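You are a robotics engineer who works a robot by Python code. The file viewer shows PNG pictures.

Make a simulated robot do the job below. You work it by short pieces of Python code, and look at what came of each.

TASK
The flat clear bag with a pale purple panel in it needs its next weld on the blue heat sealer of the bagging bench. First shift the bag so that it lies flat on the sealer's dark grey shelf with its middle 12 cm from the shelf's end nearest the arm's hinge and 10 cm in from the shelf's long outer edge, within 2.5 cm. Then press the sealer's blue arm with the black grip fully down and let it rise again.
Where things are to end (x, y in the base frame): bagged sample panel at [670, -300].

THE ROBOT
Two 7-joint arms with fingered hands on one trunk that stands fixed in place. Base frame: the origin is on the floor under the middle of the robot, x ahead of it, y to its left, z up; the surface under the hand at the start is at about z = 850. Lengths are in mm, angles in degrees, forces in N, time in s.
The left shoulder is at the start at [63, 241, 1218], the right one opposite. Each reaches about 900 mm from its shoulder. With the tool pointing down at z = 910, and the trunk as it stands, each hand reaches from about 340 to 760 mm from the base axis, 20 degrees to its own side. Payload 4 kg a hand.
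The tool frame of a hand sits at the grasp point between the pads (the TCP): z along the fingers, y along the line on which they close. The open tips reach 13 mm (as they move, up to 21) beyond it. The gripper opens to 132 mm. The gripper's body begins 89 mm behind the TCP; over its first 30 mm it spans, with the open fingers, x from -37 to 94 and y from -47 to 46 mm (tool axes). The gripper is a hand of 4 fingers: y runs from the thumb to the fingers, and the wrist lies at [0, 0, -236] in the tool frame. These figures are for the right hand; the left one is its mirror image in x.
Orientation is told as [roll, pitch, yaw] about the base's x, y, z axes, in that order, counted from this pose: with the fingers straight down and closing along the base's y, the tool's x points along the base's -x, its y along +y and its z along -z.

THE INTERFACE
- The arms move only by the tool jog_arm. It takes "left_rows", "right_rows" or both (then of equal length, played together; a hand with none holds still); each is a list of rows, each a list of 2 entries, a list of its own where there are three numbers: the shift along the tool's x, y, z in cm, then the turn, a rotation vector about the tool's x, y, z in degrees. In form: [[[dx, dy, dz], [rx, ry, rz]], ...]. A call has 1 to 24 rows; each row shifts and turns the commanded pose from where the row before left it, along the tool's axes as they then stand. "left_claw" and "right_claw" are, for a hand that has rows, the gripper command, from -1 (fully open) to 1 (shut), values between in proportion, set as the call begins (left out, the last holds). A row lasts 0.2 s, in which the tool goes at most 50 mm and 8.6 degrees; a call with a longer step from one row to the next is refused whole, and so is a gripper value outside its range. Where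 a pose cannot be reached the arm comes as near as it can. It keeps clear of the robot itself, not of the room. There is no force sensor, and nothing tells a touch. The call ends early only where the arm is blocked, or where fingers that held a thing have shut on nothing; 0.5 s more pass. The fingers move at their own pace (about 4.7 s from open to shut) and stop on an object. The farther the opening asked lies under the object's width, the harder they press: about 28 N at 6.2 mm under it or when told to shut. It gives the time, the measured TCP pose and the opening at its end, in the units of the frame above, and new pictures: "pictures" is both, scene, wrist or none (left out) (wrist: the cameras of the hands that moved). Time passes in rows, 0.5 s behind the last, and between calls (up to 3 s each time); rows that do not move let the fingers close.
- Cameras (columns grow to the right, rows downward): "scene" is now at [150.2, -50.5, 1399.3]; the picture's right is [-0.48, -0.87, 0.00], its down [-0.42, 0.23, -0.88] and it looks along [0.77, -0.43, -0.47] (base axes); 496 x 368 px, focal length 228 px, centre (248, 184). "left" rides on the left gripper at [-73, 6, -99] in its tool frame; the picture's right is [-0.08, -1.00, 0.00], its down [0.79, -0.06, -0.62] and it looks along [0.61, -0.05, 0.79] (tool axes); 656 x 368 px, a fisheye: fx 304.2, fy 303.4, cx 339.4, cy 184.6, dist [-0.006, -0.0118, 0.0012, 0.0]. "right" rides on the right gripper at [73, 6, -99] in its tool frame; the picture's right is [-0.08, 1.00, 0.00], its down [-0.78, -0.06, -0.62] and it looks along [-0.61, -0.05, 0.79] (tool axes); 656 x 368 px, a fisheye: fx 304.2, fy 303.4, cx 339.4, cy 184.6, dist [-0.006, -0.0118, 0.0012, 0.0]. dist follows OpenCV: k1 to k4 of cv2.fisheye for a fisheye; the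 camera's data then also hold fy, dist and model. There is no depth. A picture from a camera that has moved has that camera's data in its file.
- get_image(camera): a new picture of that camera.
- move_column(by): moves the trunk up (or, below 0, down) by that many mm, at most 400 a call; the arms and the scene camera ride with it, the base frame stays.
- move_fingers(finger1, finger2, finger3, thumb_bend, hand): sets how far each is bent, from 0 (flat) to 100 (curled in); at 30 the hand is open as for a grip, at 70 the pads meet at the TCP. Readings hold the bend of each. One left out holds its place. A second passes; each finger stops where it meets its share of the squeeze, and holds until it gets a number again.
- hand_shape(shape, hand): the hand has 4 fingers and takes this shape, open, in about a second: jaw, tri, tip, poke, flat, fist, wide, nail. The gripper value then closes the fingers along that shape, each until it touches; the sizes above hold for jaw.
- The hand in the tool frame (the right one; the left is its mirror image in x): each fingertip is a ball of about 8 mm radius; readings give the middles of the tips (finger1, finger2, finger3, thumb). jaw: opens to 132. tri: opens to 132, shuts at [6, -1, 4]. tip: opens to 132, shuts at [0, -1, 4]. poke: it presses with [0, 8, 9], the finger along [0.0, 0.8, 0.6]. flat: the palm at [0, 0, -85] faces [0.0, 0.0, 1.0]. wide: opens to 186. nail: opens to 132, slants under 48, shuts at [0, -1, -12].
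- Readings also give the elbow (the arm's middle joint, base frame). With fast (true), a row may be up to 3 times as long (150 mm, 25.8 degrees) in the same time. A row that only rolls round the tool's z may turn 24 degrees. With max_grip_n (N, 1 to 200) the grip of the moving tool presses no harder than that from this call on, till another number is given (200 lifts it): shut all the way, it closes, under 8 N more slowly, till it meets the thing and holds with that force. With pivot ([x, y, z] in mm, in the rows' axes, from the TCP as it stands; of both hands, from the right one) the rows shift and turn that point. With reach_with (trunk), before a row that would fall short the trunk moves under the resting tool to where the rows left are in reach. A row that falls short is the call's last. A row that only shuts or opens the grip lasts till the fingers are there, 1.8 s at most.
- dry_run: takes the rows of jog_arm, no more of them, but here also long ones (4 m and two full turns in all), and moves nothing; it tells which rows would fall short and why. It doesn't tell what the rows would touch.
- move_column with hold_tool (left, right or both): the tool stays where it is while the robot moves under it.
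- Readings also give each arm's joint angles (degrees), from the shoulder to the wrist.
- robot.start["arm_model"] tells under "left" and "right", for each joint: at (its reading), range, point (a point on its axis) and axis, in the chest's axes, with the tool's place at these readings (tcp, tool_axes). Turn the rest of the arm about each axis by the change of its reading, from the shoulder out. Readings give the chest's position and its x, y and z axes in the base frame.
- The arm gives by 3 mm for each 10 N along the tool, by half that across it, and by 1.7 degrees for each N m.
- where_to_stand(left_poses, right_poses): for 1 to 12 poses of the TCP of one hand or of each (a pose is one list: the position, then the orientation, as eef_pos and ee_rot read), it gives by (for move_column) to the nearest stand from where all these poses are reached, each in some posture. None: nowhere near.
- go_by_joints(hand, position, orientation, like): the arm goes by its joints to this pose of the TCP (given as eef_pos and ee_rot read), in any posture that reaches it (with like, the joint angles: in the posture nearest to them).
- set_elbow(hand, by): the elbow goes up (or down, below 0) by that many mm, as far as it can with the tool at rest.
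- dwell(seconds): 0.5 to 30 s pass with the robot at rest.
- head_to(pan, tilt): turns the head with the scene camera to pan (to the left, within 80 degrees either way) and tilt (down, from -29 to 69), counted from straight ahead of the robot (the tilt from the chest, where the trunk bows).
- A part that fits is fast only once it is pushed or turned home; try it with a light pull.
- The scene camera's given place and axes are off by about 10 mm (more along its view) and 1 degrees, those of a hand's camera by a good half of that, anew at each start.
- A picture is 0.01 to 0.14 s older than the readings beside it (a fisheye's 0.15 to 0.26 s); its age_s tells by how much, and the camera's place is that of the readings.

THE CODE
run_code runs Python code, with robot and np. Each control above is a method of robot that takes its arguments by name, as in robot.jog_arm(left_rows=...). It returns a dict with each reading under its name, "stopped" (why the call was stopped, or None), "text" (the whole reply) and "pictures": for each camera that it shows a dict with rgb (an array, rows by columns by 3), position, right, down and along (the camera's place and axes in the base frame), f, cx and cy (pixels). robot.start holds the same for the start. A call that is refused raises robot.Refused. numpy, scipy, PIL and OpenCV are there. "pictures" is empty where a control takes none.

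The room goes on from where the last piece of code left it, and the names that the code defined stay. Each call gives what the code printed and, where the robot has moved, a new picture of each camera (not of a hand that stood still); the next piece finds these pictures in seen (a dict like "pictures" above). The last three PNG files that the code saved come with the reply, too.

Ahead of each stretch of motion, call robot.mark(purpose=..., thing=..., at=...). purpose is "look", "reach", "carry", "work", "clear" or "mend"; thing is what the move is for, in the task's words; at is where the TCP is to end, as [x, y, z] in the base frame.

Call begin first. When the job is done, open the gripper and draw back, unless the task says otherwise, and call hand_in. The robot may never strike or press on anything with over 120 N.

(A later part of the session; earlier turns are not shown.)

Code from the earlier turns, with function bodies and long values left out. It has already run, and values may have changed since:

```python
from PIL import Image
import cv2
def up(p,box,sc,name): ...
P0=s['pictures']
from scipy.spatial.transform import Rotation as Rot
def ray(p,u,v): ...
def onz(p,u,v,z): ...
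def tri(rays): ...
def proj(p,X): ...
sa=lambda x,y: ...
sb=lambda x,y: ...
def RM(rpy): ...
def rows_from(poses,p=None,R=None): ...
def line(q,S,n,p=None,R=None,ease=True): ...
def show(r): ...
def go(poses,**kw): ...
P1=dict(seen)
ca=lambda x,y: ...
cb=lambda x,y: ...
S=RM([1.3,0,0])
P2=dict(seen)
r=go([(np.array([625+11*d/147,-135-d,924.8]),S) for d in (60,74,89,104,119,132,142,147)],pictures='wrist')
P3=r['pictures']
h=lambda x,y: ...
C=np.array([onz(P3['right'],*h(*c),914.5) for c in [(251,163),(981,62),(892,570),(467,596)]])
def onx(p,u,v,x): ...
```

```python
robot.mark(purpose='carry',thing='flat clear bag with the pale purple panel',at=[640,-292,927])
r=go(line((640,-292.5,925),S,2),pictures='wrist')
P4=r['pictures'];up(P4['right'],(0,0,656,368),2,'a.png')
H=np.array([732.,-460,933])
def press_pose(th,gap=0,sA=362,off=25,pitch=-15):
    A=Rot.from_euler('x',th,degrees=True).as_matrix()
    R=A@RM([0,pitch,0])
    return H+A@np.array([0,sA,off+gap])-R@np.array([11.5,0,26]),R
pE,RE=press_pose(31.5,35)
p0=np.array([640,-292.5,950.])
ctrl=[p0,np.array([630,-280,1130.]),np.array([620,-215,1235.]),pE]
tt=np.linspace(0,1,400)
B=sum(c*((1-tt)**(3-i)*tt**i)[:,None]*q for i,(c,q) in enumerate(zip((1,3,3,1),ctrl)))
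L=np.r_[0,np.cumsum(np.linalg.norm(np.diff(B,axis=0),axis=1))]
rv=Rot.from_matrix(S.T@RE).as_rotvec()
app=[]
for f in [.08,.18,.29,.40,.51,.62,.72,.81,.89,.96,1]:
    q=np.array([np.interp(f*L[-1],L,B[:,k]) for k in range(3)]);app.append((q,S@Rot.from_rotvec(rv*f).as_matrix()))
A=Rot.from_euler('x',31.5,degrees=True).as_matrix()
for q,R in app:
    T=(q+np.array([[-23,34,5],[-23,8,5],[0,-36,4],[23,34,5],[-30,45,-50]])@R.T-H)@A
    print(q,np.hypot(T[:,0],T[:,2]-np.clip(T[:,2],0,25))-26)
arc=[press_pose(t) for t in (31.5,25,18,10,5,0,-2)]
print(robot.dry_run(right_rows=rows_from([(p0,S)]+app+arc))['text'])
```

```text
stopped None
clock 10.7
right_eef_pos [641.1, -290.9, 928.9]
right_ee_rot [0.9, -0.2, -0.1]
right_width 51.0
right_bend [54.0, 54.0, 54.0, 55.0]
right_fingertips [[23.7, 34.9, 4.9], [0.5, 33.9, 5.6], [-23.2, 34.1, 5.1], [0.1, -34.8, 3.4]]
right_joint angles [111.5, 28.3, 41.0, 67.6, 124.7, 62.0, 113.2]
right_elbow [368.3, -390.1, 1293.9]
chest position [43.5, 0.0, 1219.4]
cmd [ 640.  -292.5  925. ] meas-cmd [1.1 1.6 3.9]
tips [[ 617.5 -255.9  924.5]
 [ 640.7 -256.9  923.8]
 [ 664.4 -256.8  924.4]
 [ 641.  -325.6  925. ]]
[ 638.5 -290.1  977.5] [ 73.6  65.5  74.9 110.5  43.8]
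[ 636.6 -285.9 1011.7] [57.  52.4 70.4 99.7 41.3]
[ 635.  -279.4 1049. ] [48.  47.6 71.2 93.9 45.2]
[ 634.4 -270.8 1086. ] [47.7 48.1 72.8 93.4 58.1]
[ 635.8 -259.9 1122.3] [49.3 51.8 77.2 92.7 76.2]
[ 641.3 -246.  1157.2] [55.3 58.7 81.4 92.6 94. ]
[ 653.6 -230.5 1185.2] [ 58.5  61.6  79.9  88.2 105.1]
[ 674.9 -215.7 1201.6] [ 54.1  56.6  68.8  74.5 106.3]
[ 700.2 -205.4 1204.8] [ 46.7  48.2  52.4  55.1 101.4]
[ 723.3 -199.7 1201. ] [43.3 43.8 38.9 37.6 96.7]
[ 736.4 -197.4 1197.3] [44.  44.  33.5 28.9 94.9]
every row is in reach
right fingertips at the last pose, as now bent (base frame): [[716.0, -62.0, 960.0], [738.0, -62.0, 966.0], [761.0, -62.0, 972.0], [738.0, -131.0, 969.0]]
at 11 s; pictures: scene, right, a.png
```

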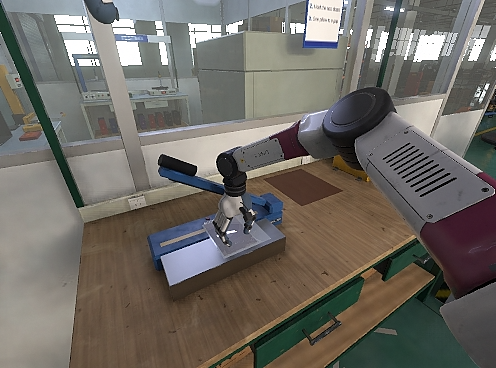

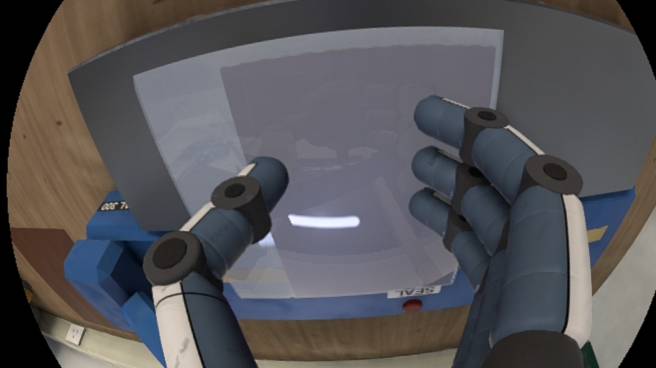

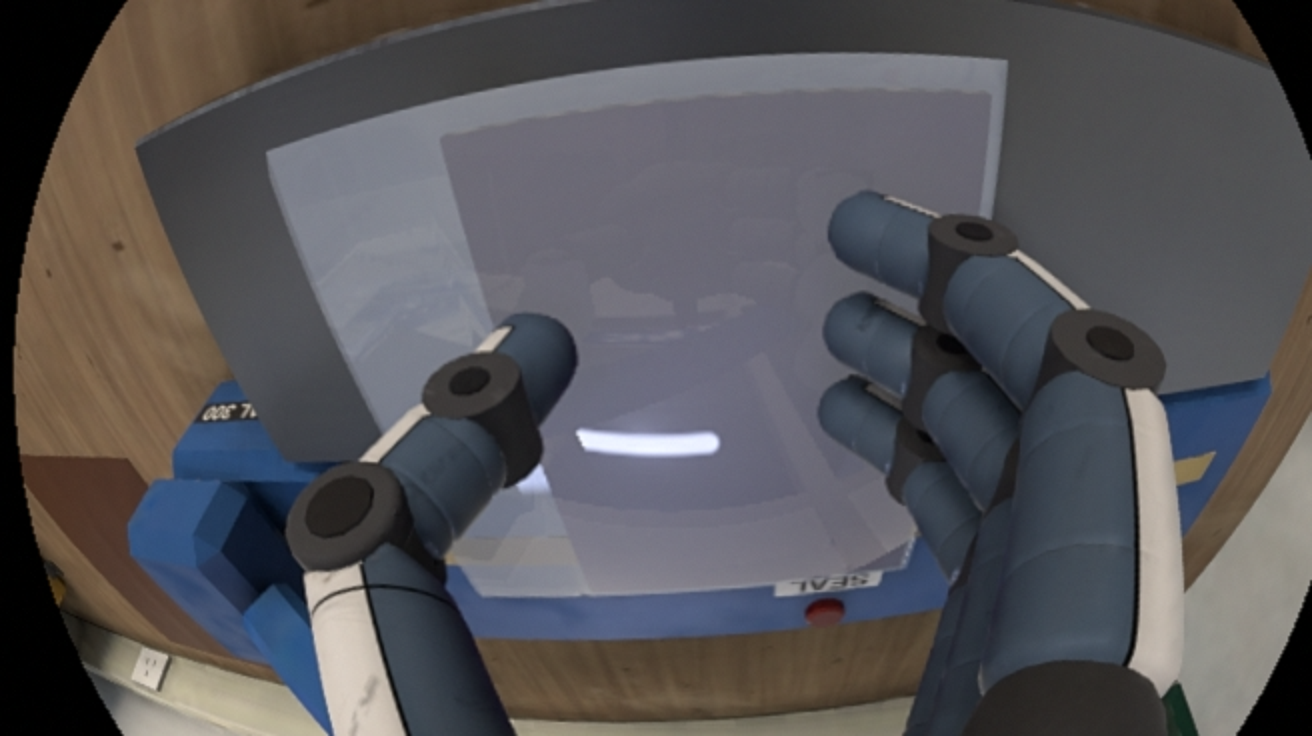

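```python
C=np.array([onz(P4['right'],*h(*c),914.5) for c in [(267,153),(1007,60),(905,567),(480,595)]]);print(C,C.mean(0))
for c in [(136,147),(284,460),(1269,374)]: print(onz(P4['right'],*h(*c),911))
print(np.array([onz(P2['right'],*c,914.5) for c in [(114,85),(475,34),(432,290)]]))
up(P4['right'],(200,240,500,330),5,'a.png');up(P4['scene'],(170,190,300,290),9,'b.png')
```

```text
[[ 587.4 -374.7  914.5]
 [ 583.9 -221.   914.5]
 [ 752.1 -217.9  914.5]
 [ 754.9 -373.4  914.5]] [ 669.6 -296.7  914.5]
[ 573.6 -422.2  911. ]
[ 683.6 -423.   911. ]
[680.6 -64.2 911. ]
[[ 573.8 -231.9  914.5]
 [ 572.2  -79.2  914.5]
 [ 741.5  -77.9  914.5]]
Traceback (most recent call last):
  File "code12", line 5, in <module>
    up(P4['right'],(200,240,500,330),5,'a.png');up(P4['scene'],(170,190,300,290),9,'b.png')
                                                   ~~^^^^^^^^^
KeyError: 'scene'
at 11 s; pictures: a.png
```

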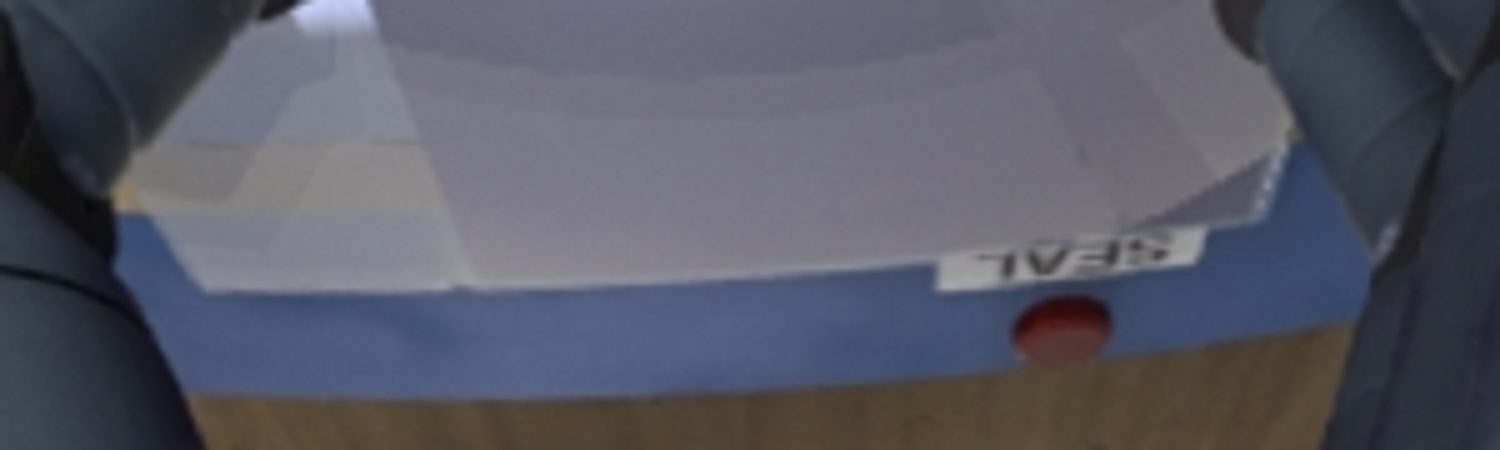

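```python
robot.mark(purpose='clear',thing='flat clear bag with the pale purple panel',at=p0.tolist())
r=go([(np.array([640,-292.5,933.]),S),(p0,S)])
robot.mark(purpose='reach',thing="sealer's blue arm with the black grip",at=pE.tolist())
r=go(app,right_claw=1,pictures='both')
P5=r['pictures'];up(P5['right'],(0,0,656,368),2,'a.png');up(P5['scene'],(130,100,310,310),5,'b.png')
```

```text
stopped None
clock 11.6
right_eef_pos [639.8, -290.9, 948.1]
right_ee_rot [1.4, 0.0, -0.1]
right_width 52.7
right_bend [54.0, 54.0, 54.0, 54.0]
right_fingertips [[23.7, 34.9, 4.9], [0.5, 33.9, 5.6], [-23.2, 34.1, 5.1], [0.3, -36.4, 2.5]]
right_joint angles [113.6, 29.1, 41.5, 68.3, 125.3, 63.9, 112.8]
right_elbow [362.1, -387.3, 1305.6]
chest position [43.3, 0.9, 1219.0]
cmd [ 640.  -292.5  950. ] meas-cmd [-0.2  1.6 -1.9]
tips [[ 616.2 -255.8  944.1]
 [ 639.4 -256.9  943.3]
 [ 663.1 -256.7  943.8]
 [ 639.4 -327.2  944.7]]
stopped None
clock 14.3
right_eef_pos [737.7, -197.7, 1197.2]
right_ee_rot [32.6, -12.5, -8.1]
right_width 0.0
right_bend [72.0, 70.0, 72.0, 70.0]
right_fingertips [[23.0, 0.7, 4.2], [0.5, 6.5, 6.2], [-22.9, 1.8, 3.6], [-0.5, -8.6, 3.2]]
right_joint angles [116.9, 24.2, 64.5, 40.0, 142.3, 75.3, 105.2]
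right_elbow [366.3, -356.6, 1337.6]
chest position [42.7, 0.0, 1220.1]
cmd [ 736.4 -197.4 1197.3] meas-cmd [ 1.3 -0.3 -0.1]
tips [[ 716.5 -191.8 1189.1]
 [ 738.8 -189.  1195.4]
 [ 760.8 -197.5 1200.1]
 [ 739.  -203.5 1190.2]]
at 14 s; pictures: scene, right, a.png, b.png
```

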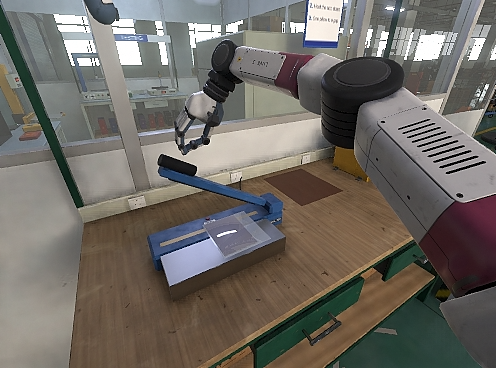

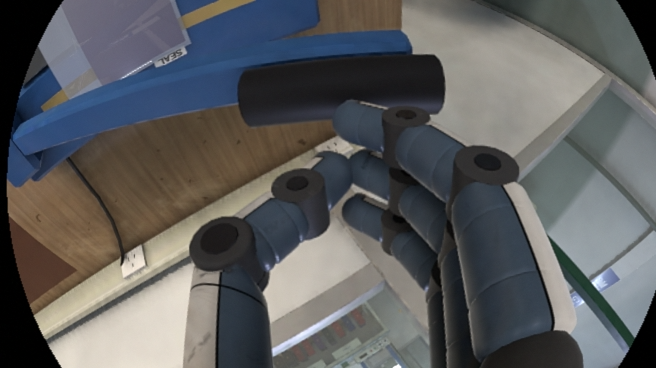

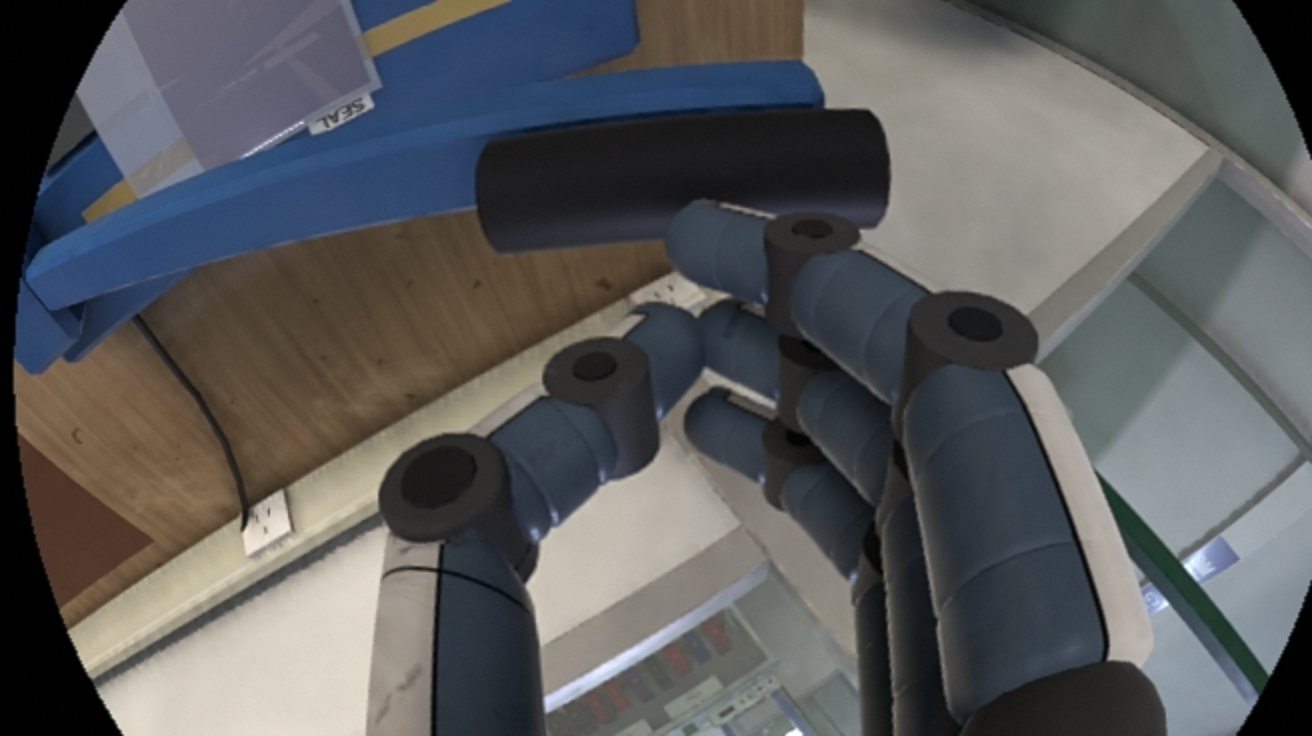

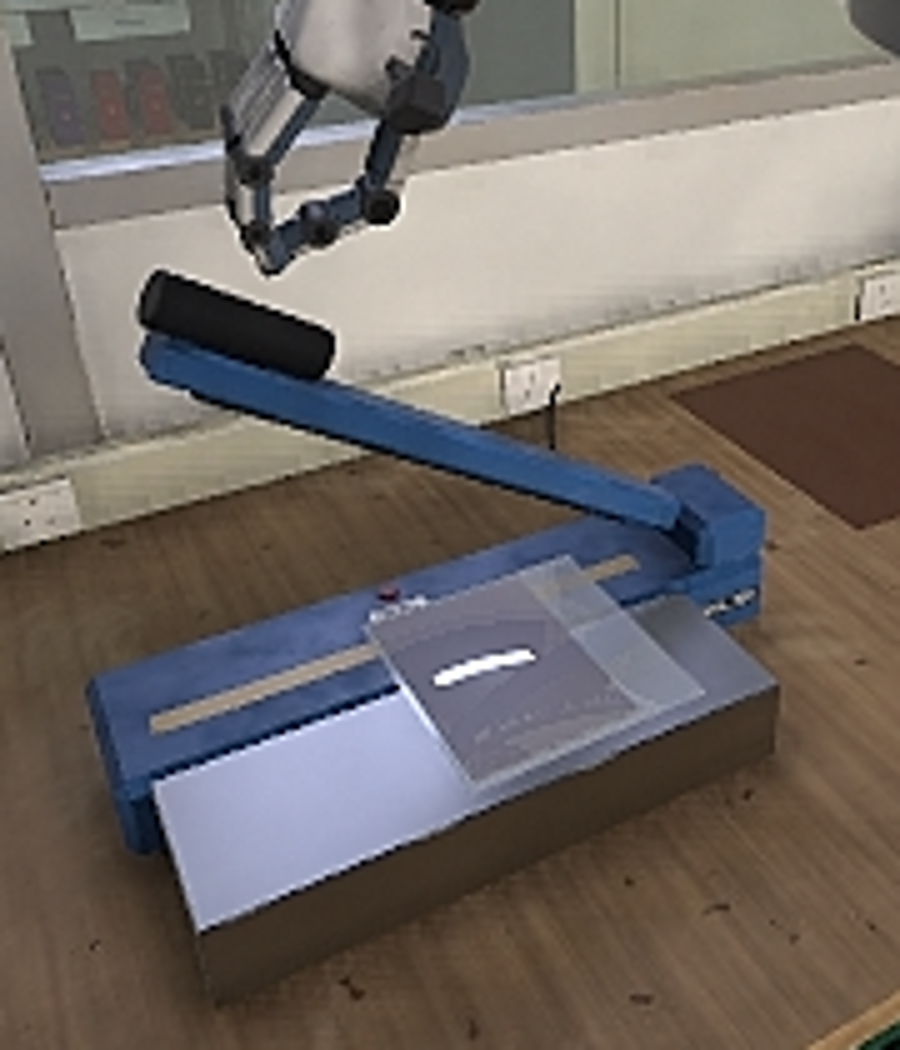

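```python
for n,a,b,c in [('start',(393,185),(853,803),(492,197)),('end',(182,118),(1115,888),(872,168))]:
    print(n,tri([ray(P0['scene'],*sa(*a)),ray(P0['right'],*sb(*b)),ray(P5['right'],*h(*c))]),tri([ray(P0['right'],*sb(*b)),ray(P5['right'],*h(*c))]),onx(P5['right'],*h(*c),732))
def overlay(p,th,name,sc=2,box=None):
    im=cv2.resize(p['rgb'],None,fx=sc,fy=sc,interpolation=cv2.INTER_CUBIC)
    A=Rot.from_euler('x',th,degrees=True).as_matrix()
    for sA in (318,418):
        a=np.linspace(0,2*np.pi,30);X=H+np.stack([16*np.cos(a),0*a+sA,25+16*np.sin(a)],1)@A.T
        for u,v in (proj(p,X)+.5)*sc: cv2.circle(im,(int(u),int(v)),1,(255,0,0),-1)
    if box: im=im[box[1]*sc:box[3]*sc,box[0]*sc:box[2]*sc]
    Image.fromarray(im).save(name)
overlay(P5['right'],31.5,'a.png')
```

```text
start (array([ 731.2, -205.9, 1125.6]), [4.1, 3.1, 4.3]) (array([ 730.7, -207.2, 1124. ]), [3.1, 3.1]) [ 732.  -210.  1124.2]
end (array([ 734.5, -117.9, 1174.6]), [3.3, 3.0, 1.4]) (array([ 738.6, -114.6, 1169.2]), [1.2, 1.2]) [ 732.  -122.8 1177.1]
at 14 s; pictures: a.png
```

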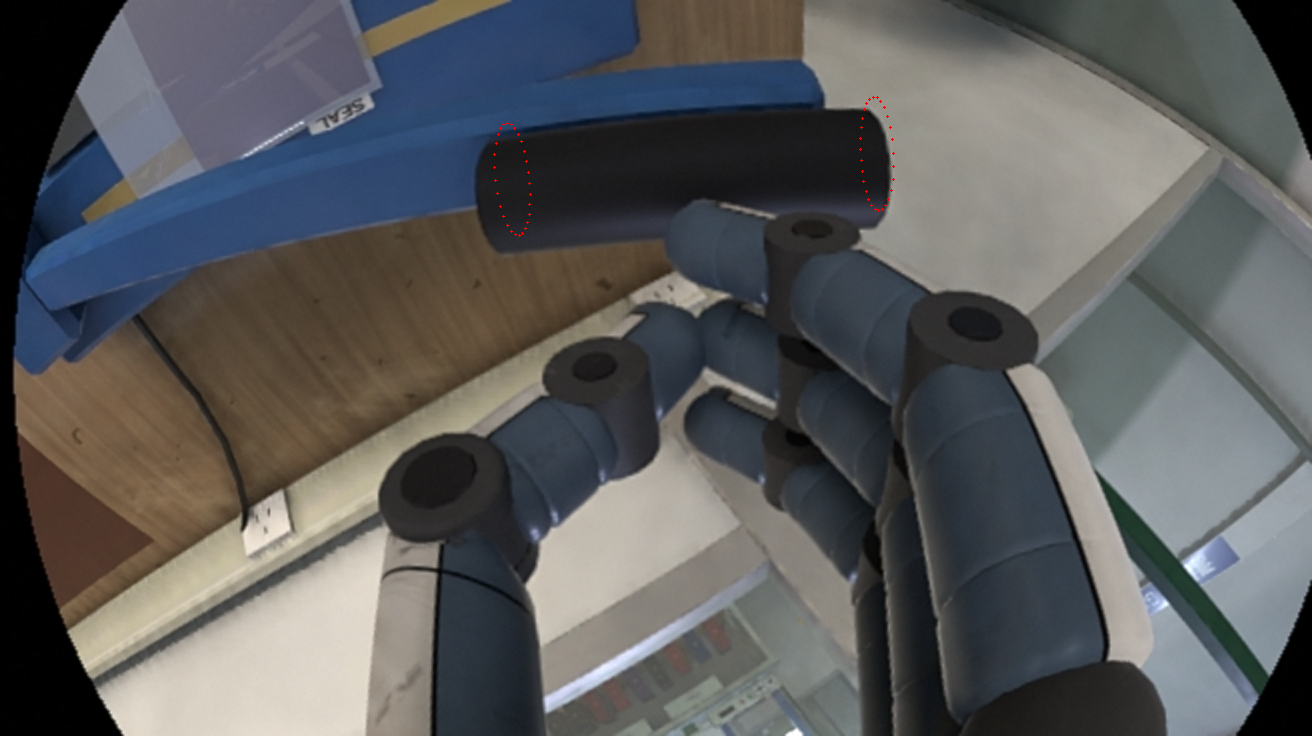

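```python
robot.mark(purpose='work',thing="sealer's blue arm with the black grip",at=press_pose(0)[0].tolist())
r=go([press_pose(31.5,g) for g in (22,10,2)]+[press_pose(t) for t in (30,27.5,24.5,21.5,18.5,15.5,12.5,10,8)],pictures='both')
P6=r['pictures'];overlay(P6['right'],8,'a.png');up(P6['scene'],(130,140,310,310),6,'b.png')
```

```text
stopped None
clock 17.2
right_eef_pos [737.0, -108.9, 1034.6]
right_ee_rot [8.3, -14.9, -2.2]
right_width 0.0
right_bend [73.0, 70.0, 73.0, 71.0]
right_fingertips [[22.5, 0.2, 4.2], [-0.1, 7.2, 6.3], [-22.9, 1.8, 3.6], [0.2, -8.8, 2.2]]
right_joint angles [112.3, 9.7, 50.9, 51.0, 127.2, 60.1, 121.5]
right_elbow [395.2, -274.6, 1313.4]
chest position [42.6, 0.1, 1220.2]
cmd [ 736.4 -108.9 1036. ] meas-cmd [ 0.6  0.  -1.4]
tips [[ 716.4 -107.3 1024.8]
 [ 738.7 -100.9 1029.6]
 [ 760.1 -107.5 1037.3]
 [ 737.4 -117.3 1031.2]]
at 17 s; pictures: scene, right, a.png, b.png
```

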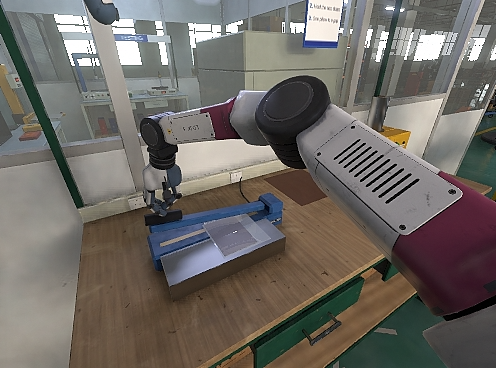

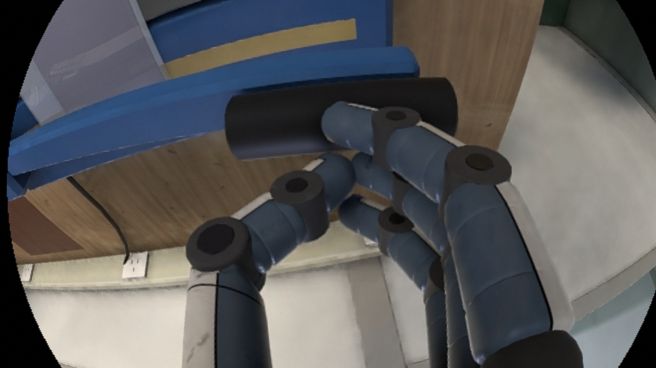

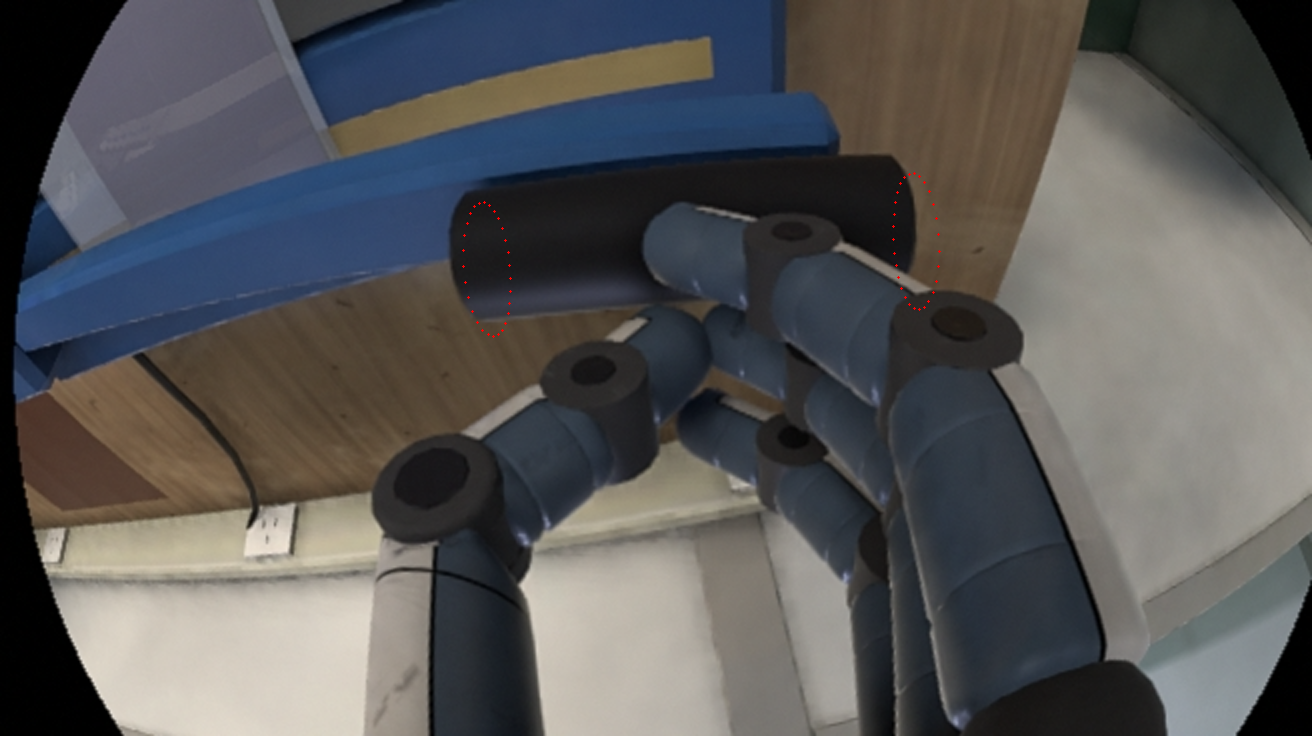

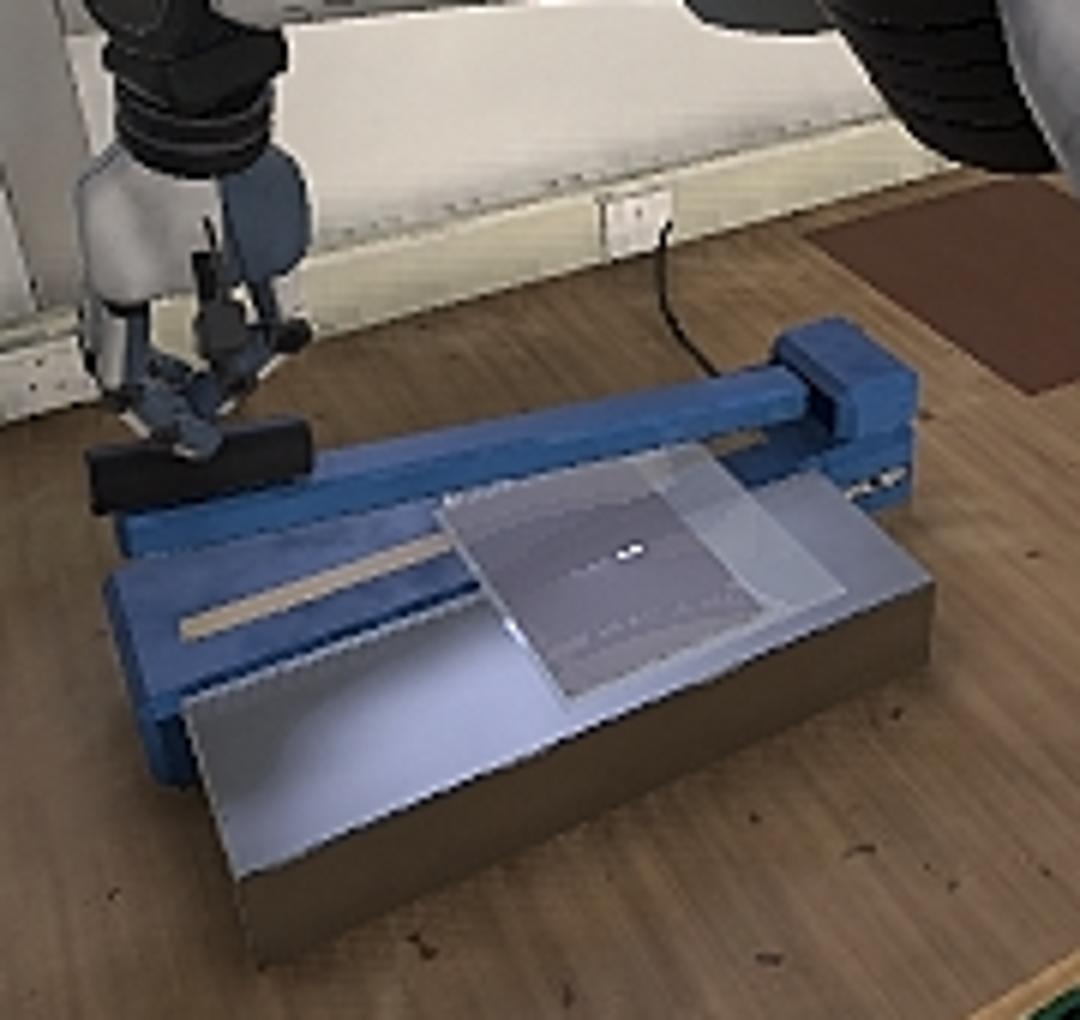

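```python
r=go([press_pose(t) for t in (6.3,4.6,3.1,1.9,1.0)],pictures='both')
P7=r['pictures'];overlay(P7['right'],1,'a.png');up(P7['scene'],(130,140,310,310),6,'b.png')
```

```text
stopped None
clock 18.8
right_eef_pos [738.1, -98.9, 992.3]
right_ee_rot [1.3, -15.2, -0.6]
right_width 0.0
right_bend [76.0, 70.0, 77.0, 71.0]
right_fingertips [[22.5, -6.1, 0.8], [-0.5, 7.8, 5.9], [-22.9, -6.4, 0.7], [0.4, -3.3, -2.4]]
right_joint angles [108.9, 4.1, 47.1, 47.8, 123.6, 59.7, 124.6]
right_elbow [398.1, -243.1, 1293.6]
chest position [42.6, 0.0, 1220.2]
cmd [736.4 -99.  992.4] meas-cmd [ 1.7  0.1 -0.1]
tips [[ 716.6 -104.8  985.5]
 [ 740.2  -91.   986.9]
 [ 760.4 -105.5  997.5]
 [ 737.1 -102.2  994.4]]
at 19 s; pictures: scene, right, a.png, b.png
```

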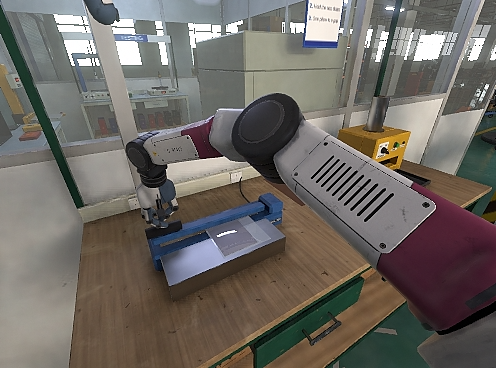

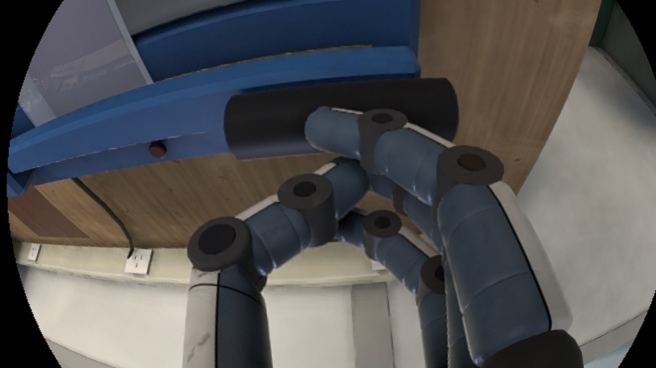

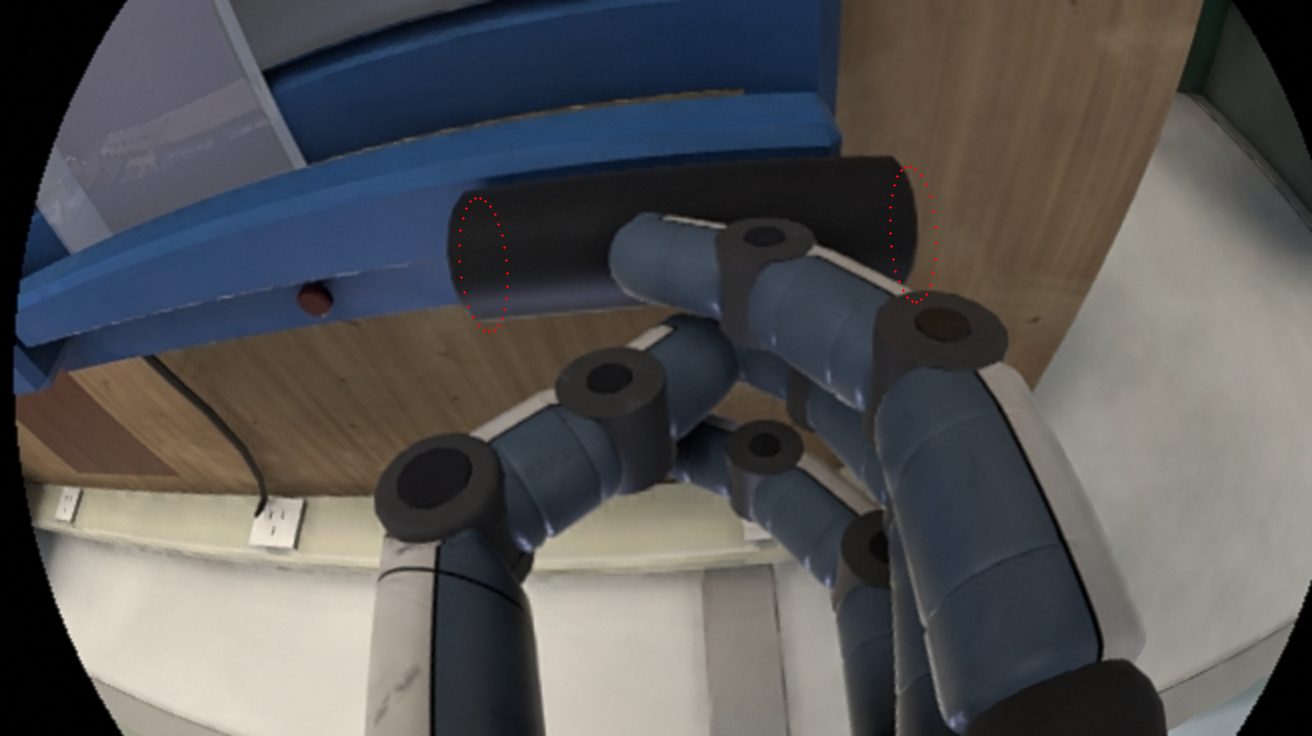

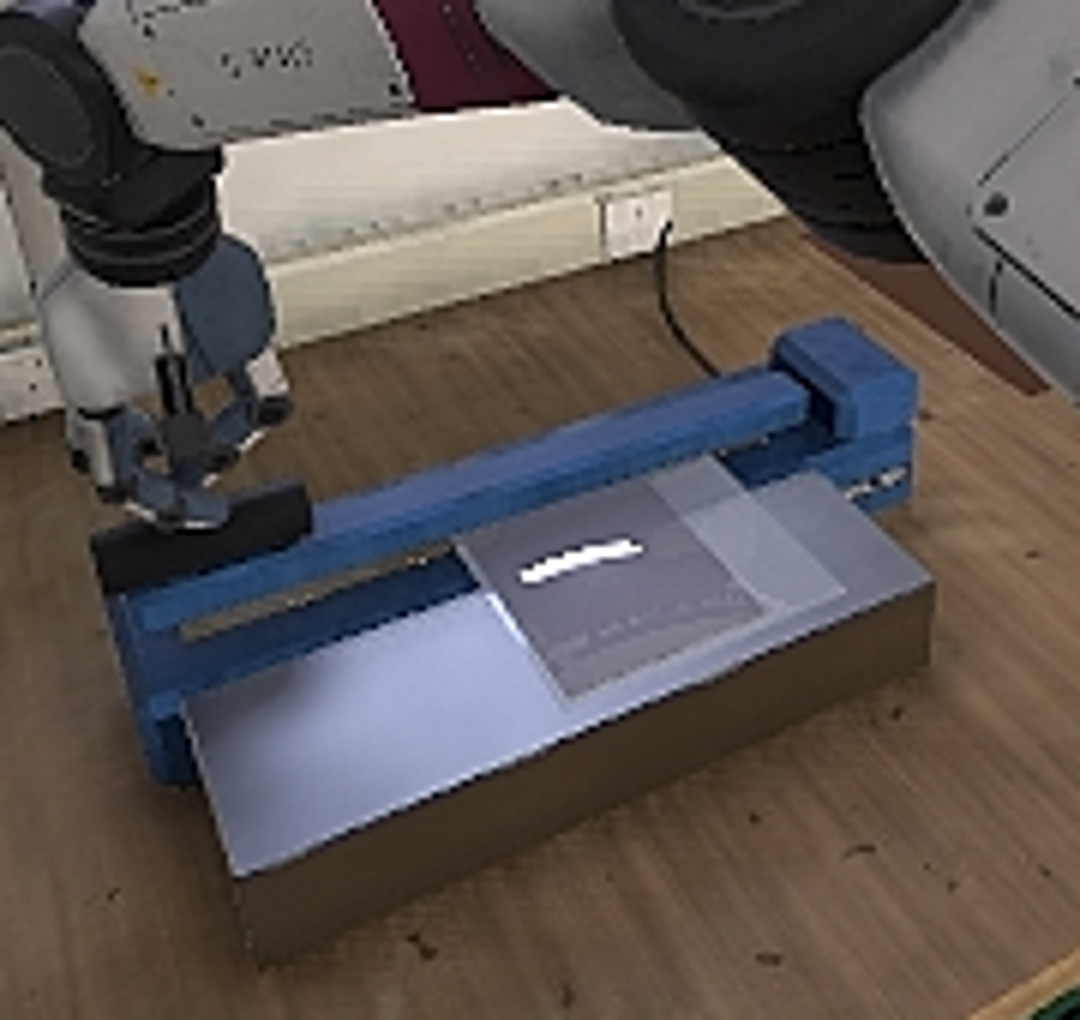

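```python
r=go([press_pose(t) for t in (0.3,-0.3)],pictures='both')
P8=r['pictures'];overlay(P8['right'],0,'a.png');up(P8['scene'],(130,140,310,310),6,'b.png')
```

```text
stopped None
clock 19.7
right_eef_pos [738.3, -97.8, 991.1]
right_ee_rot [-0.1, -15.6, 0.1]
right_width 1.8
right_bend [77.0, 71.0, 77.0, 69.0]
right_fingertips [[22.5, -7.6, 0.6], [-0.1, 7.3, 3.5], [-23.4, -7.9, -0.5], [0.4, -3.3, -2.4]]
right_joint angles [108.5, 3.0, 46.6, 46.9, 122.9, 60.0, 124.9]
right_elbow [401.1, -236.4, 1290.0]
chest position [41.8, 0.2, 1219.0]
cmd [736.4 -97.7 984.2] meas-cmd [ 1.9 -0.1  6.9]
tips [[ 716.8 -105.4  984.5]
 [ 739.3  -90.5  987.7]
 [ 760.7 -105.7  997.9]
 [ 737.3 -101.1  993.3]]
at 20 s; pictures: scene, a.png, b.png
```

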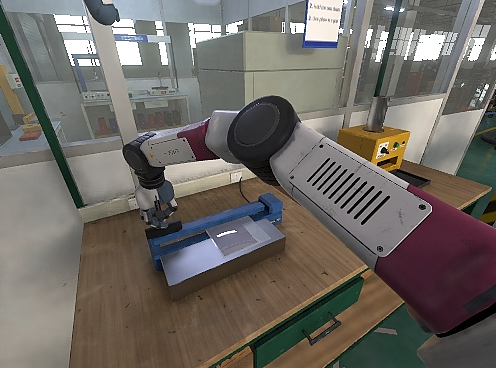

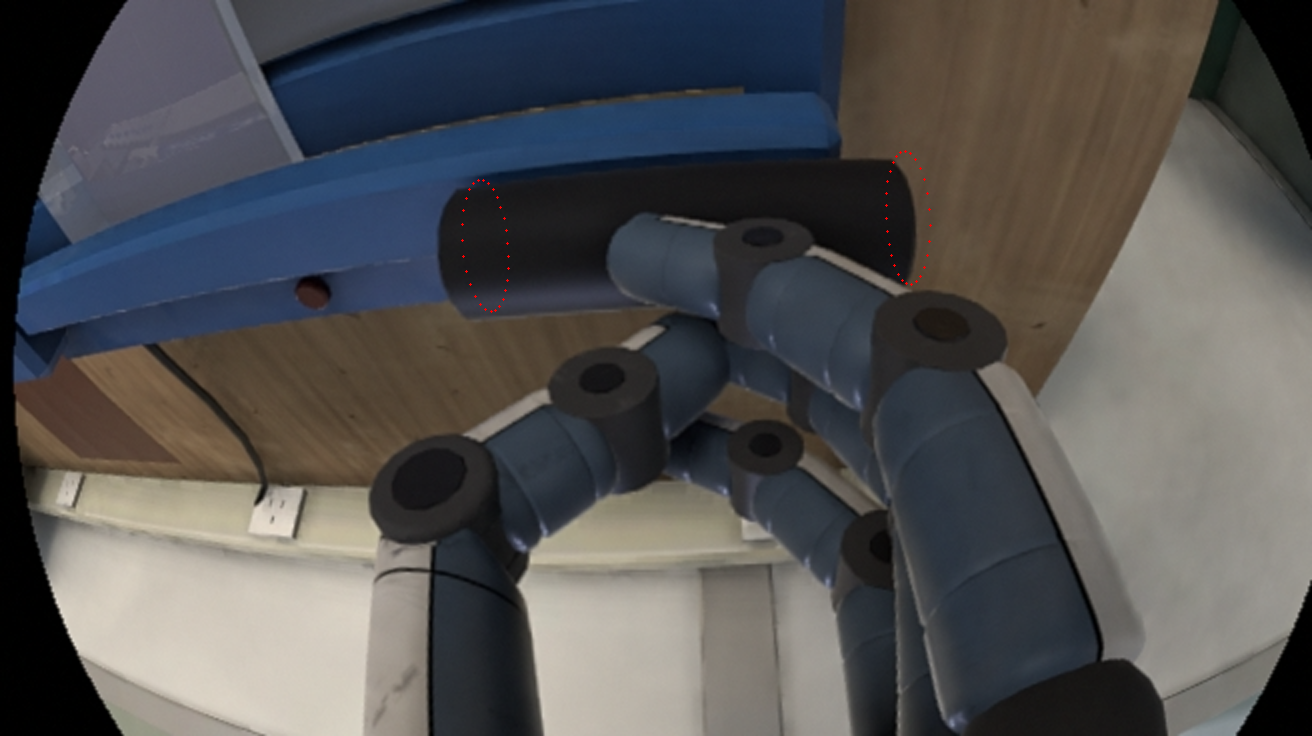

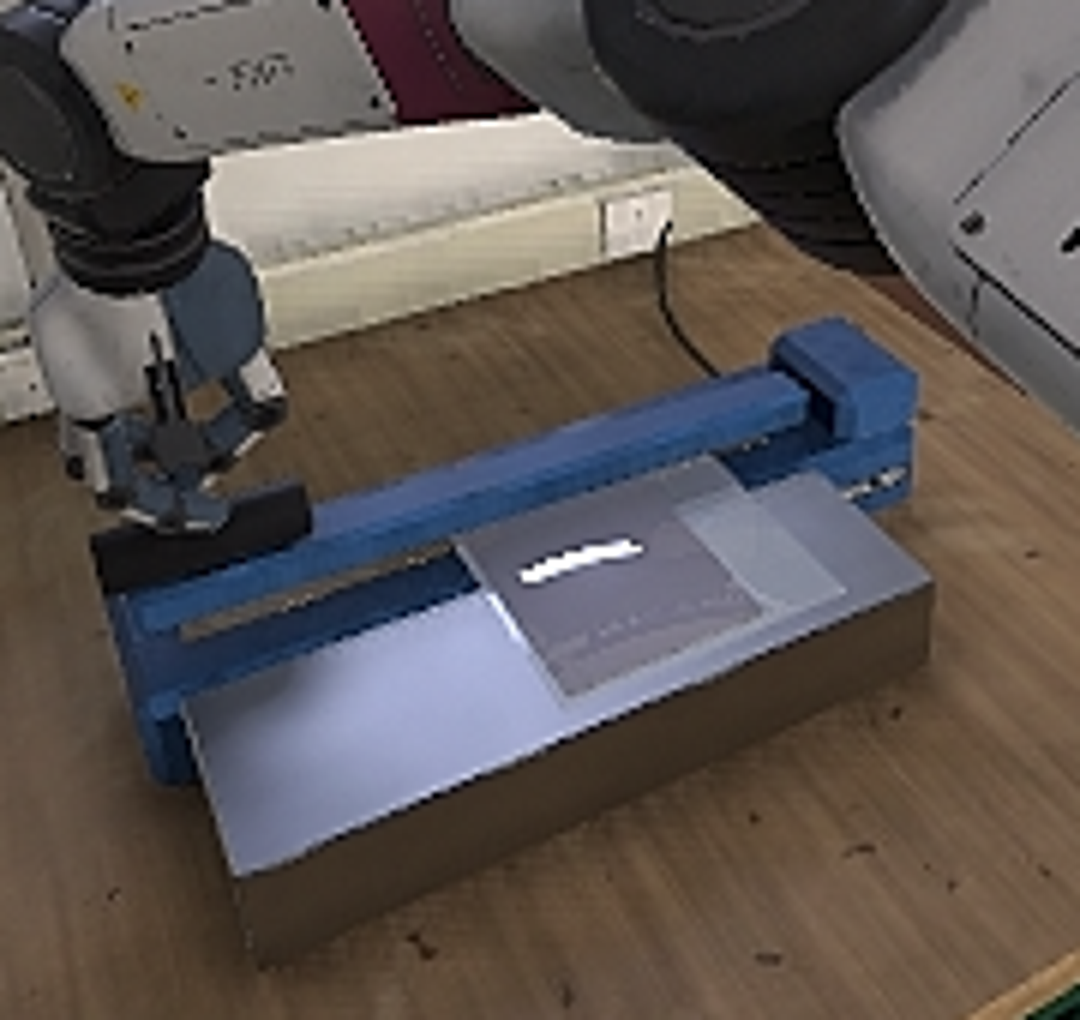

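```python
r=robot.dwell(seconds=1.5);show(r)
g=robot.get_image(camera='right');P9=g['pictures']
for c in [(25,300),(130,236),(304,165),(500,122),(650,100),(812,92)]:
    print(onx(P8['right'],*h(*c),717))
print('open')
for c in [(42,250),(240,158),(440,108),(640,70),(800,60)]:
    print(onx(P5['right'],*h(*c),717))
print('scene')
for c in [(140,631),(455,535),(805,418)]:
    print(onx(P8['scene'],*sa(*c),717))
up(P9['right'],(0,0,480,240),3,'a.png')
```

```text
stopped None
clock 21.2
right_eef_pos [739.4, -95.1, 991.0]
right_ee_rot [-0.1, -15.5, 0.0]
right_width 7.2
right_bend [76.0, 71.0, 73.0, 65.0]
right_fingertips [[22.7, -5.8, 0.5], [-1.1, 5.7, 4.6], [-23.0, 0.7, 4.2], [-0.2, -11.4, -0.4]]
right_joint angles [108.5, 2.8, 46.6, 46.7, 122.9, 60.2, 124.9]
right_elbow [400.3, -235.3, 1290.5]
chest position [41.7, 0.5, 1218.9]
cmd [736.4 -97.7 984.2] meas-cmd [3.  2.6 6.8]
tips [[ 717.7 -100.9  984.5]
 [ 741.7  -89.4  986.9]
 [ 762.7  -94.4  993.1]
 [ 739.5 -106.5  991.5]]
[ 717.  -381.4  949.7]
[ 717.  -293.8  934.1]
[ 717.  -206.9  924.6]
[ 717.  -141.7  924.3]
[ 717.  -101.6  922.5]
[717.  -59.4 922.5]
open
[ 717.  -429.6  955. ]
[ 717.  -283.  1038.1]
[ 717.  -210.8 1086.9]
[ 717.  -155.6 1114.2]
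[ 717.  -114.7 1138. ]
scene
[717.  -51.3 933. ]
[ 717.  -209.5  928.6]
[ 717.  -429.4  930.1]
at 21 s; pictures: scene, a.png
```

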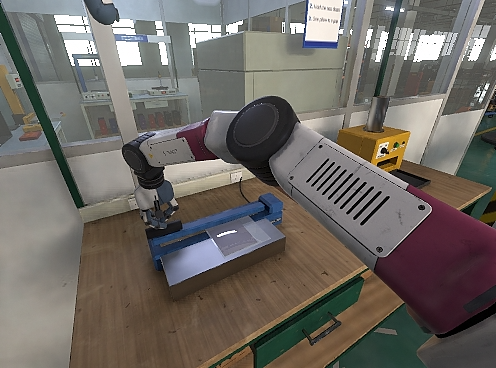

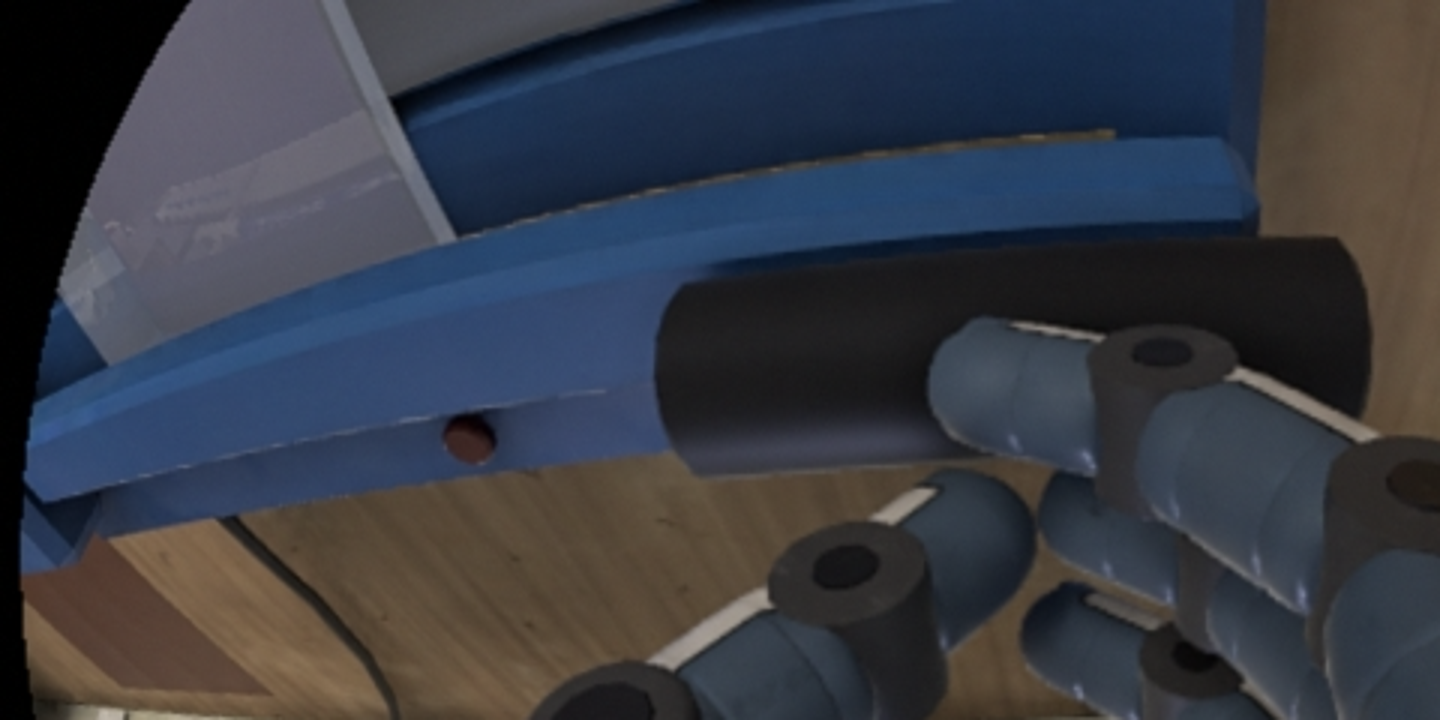

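```python
q,R=press_pose(-0.3)
r=go([(q+np.array([0,0,-d]),R) for d in (2.5,5,5,5)],pictures='both')
P10=r['pictures'];up(P10['right'],(0,0,480,240),3,'a.png');up(P10['scene'],(130,140,310,310),6,'b.png')
```

```text
stopped None
clock 22.8
right_eef_pos [739.7, -96.6, 989.7]
right_ee_rot [-0.1, -15.7, 0.0]
right_width 2.6
right_bend [78.0, 71.0, 77.0, 69.0]
right_fingertips [[23.7, -9.1, -0.9], [0.1, 6.0, 3.2], [-22.8, -8.9, -1.4], [0.4, -3.9, -1.3]]
right_joint angles [108.4, 2.8, 46.6, 46.7, 122.8, 59.8, 125.0]
right_elbow [400.7, -236.2, 1291.8]
chest position [41.3, 0.5, 1218.9]
cmd [736.4 -97.7 979.2] meas-cmd [ 3.3  1.1 10.5]
tips [[ 716.6 -105.7  984.2]
 [ 740.5  -90.6  986.6]
 [ 761.3 -105.5  997.2]
 [ 739.  -100.5  990.8]]
at 23 s; pictures: scene, a.png, b.png
```

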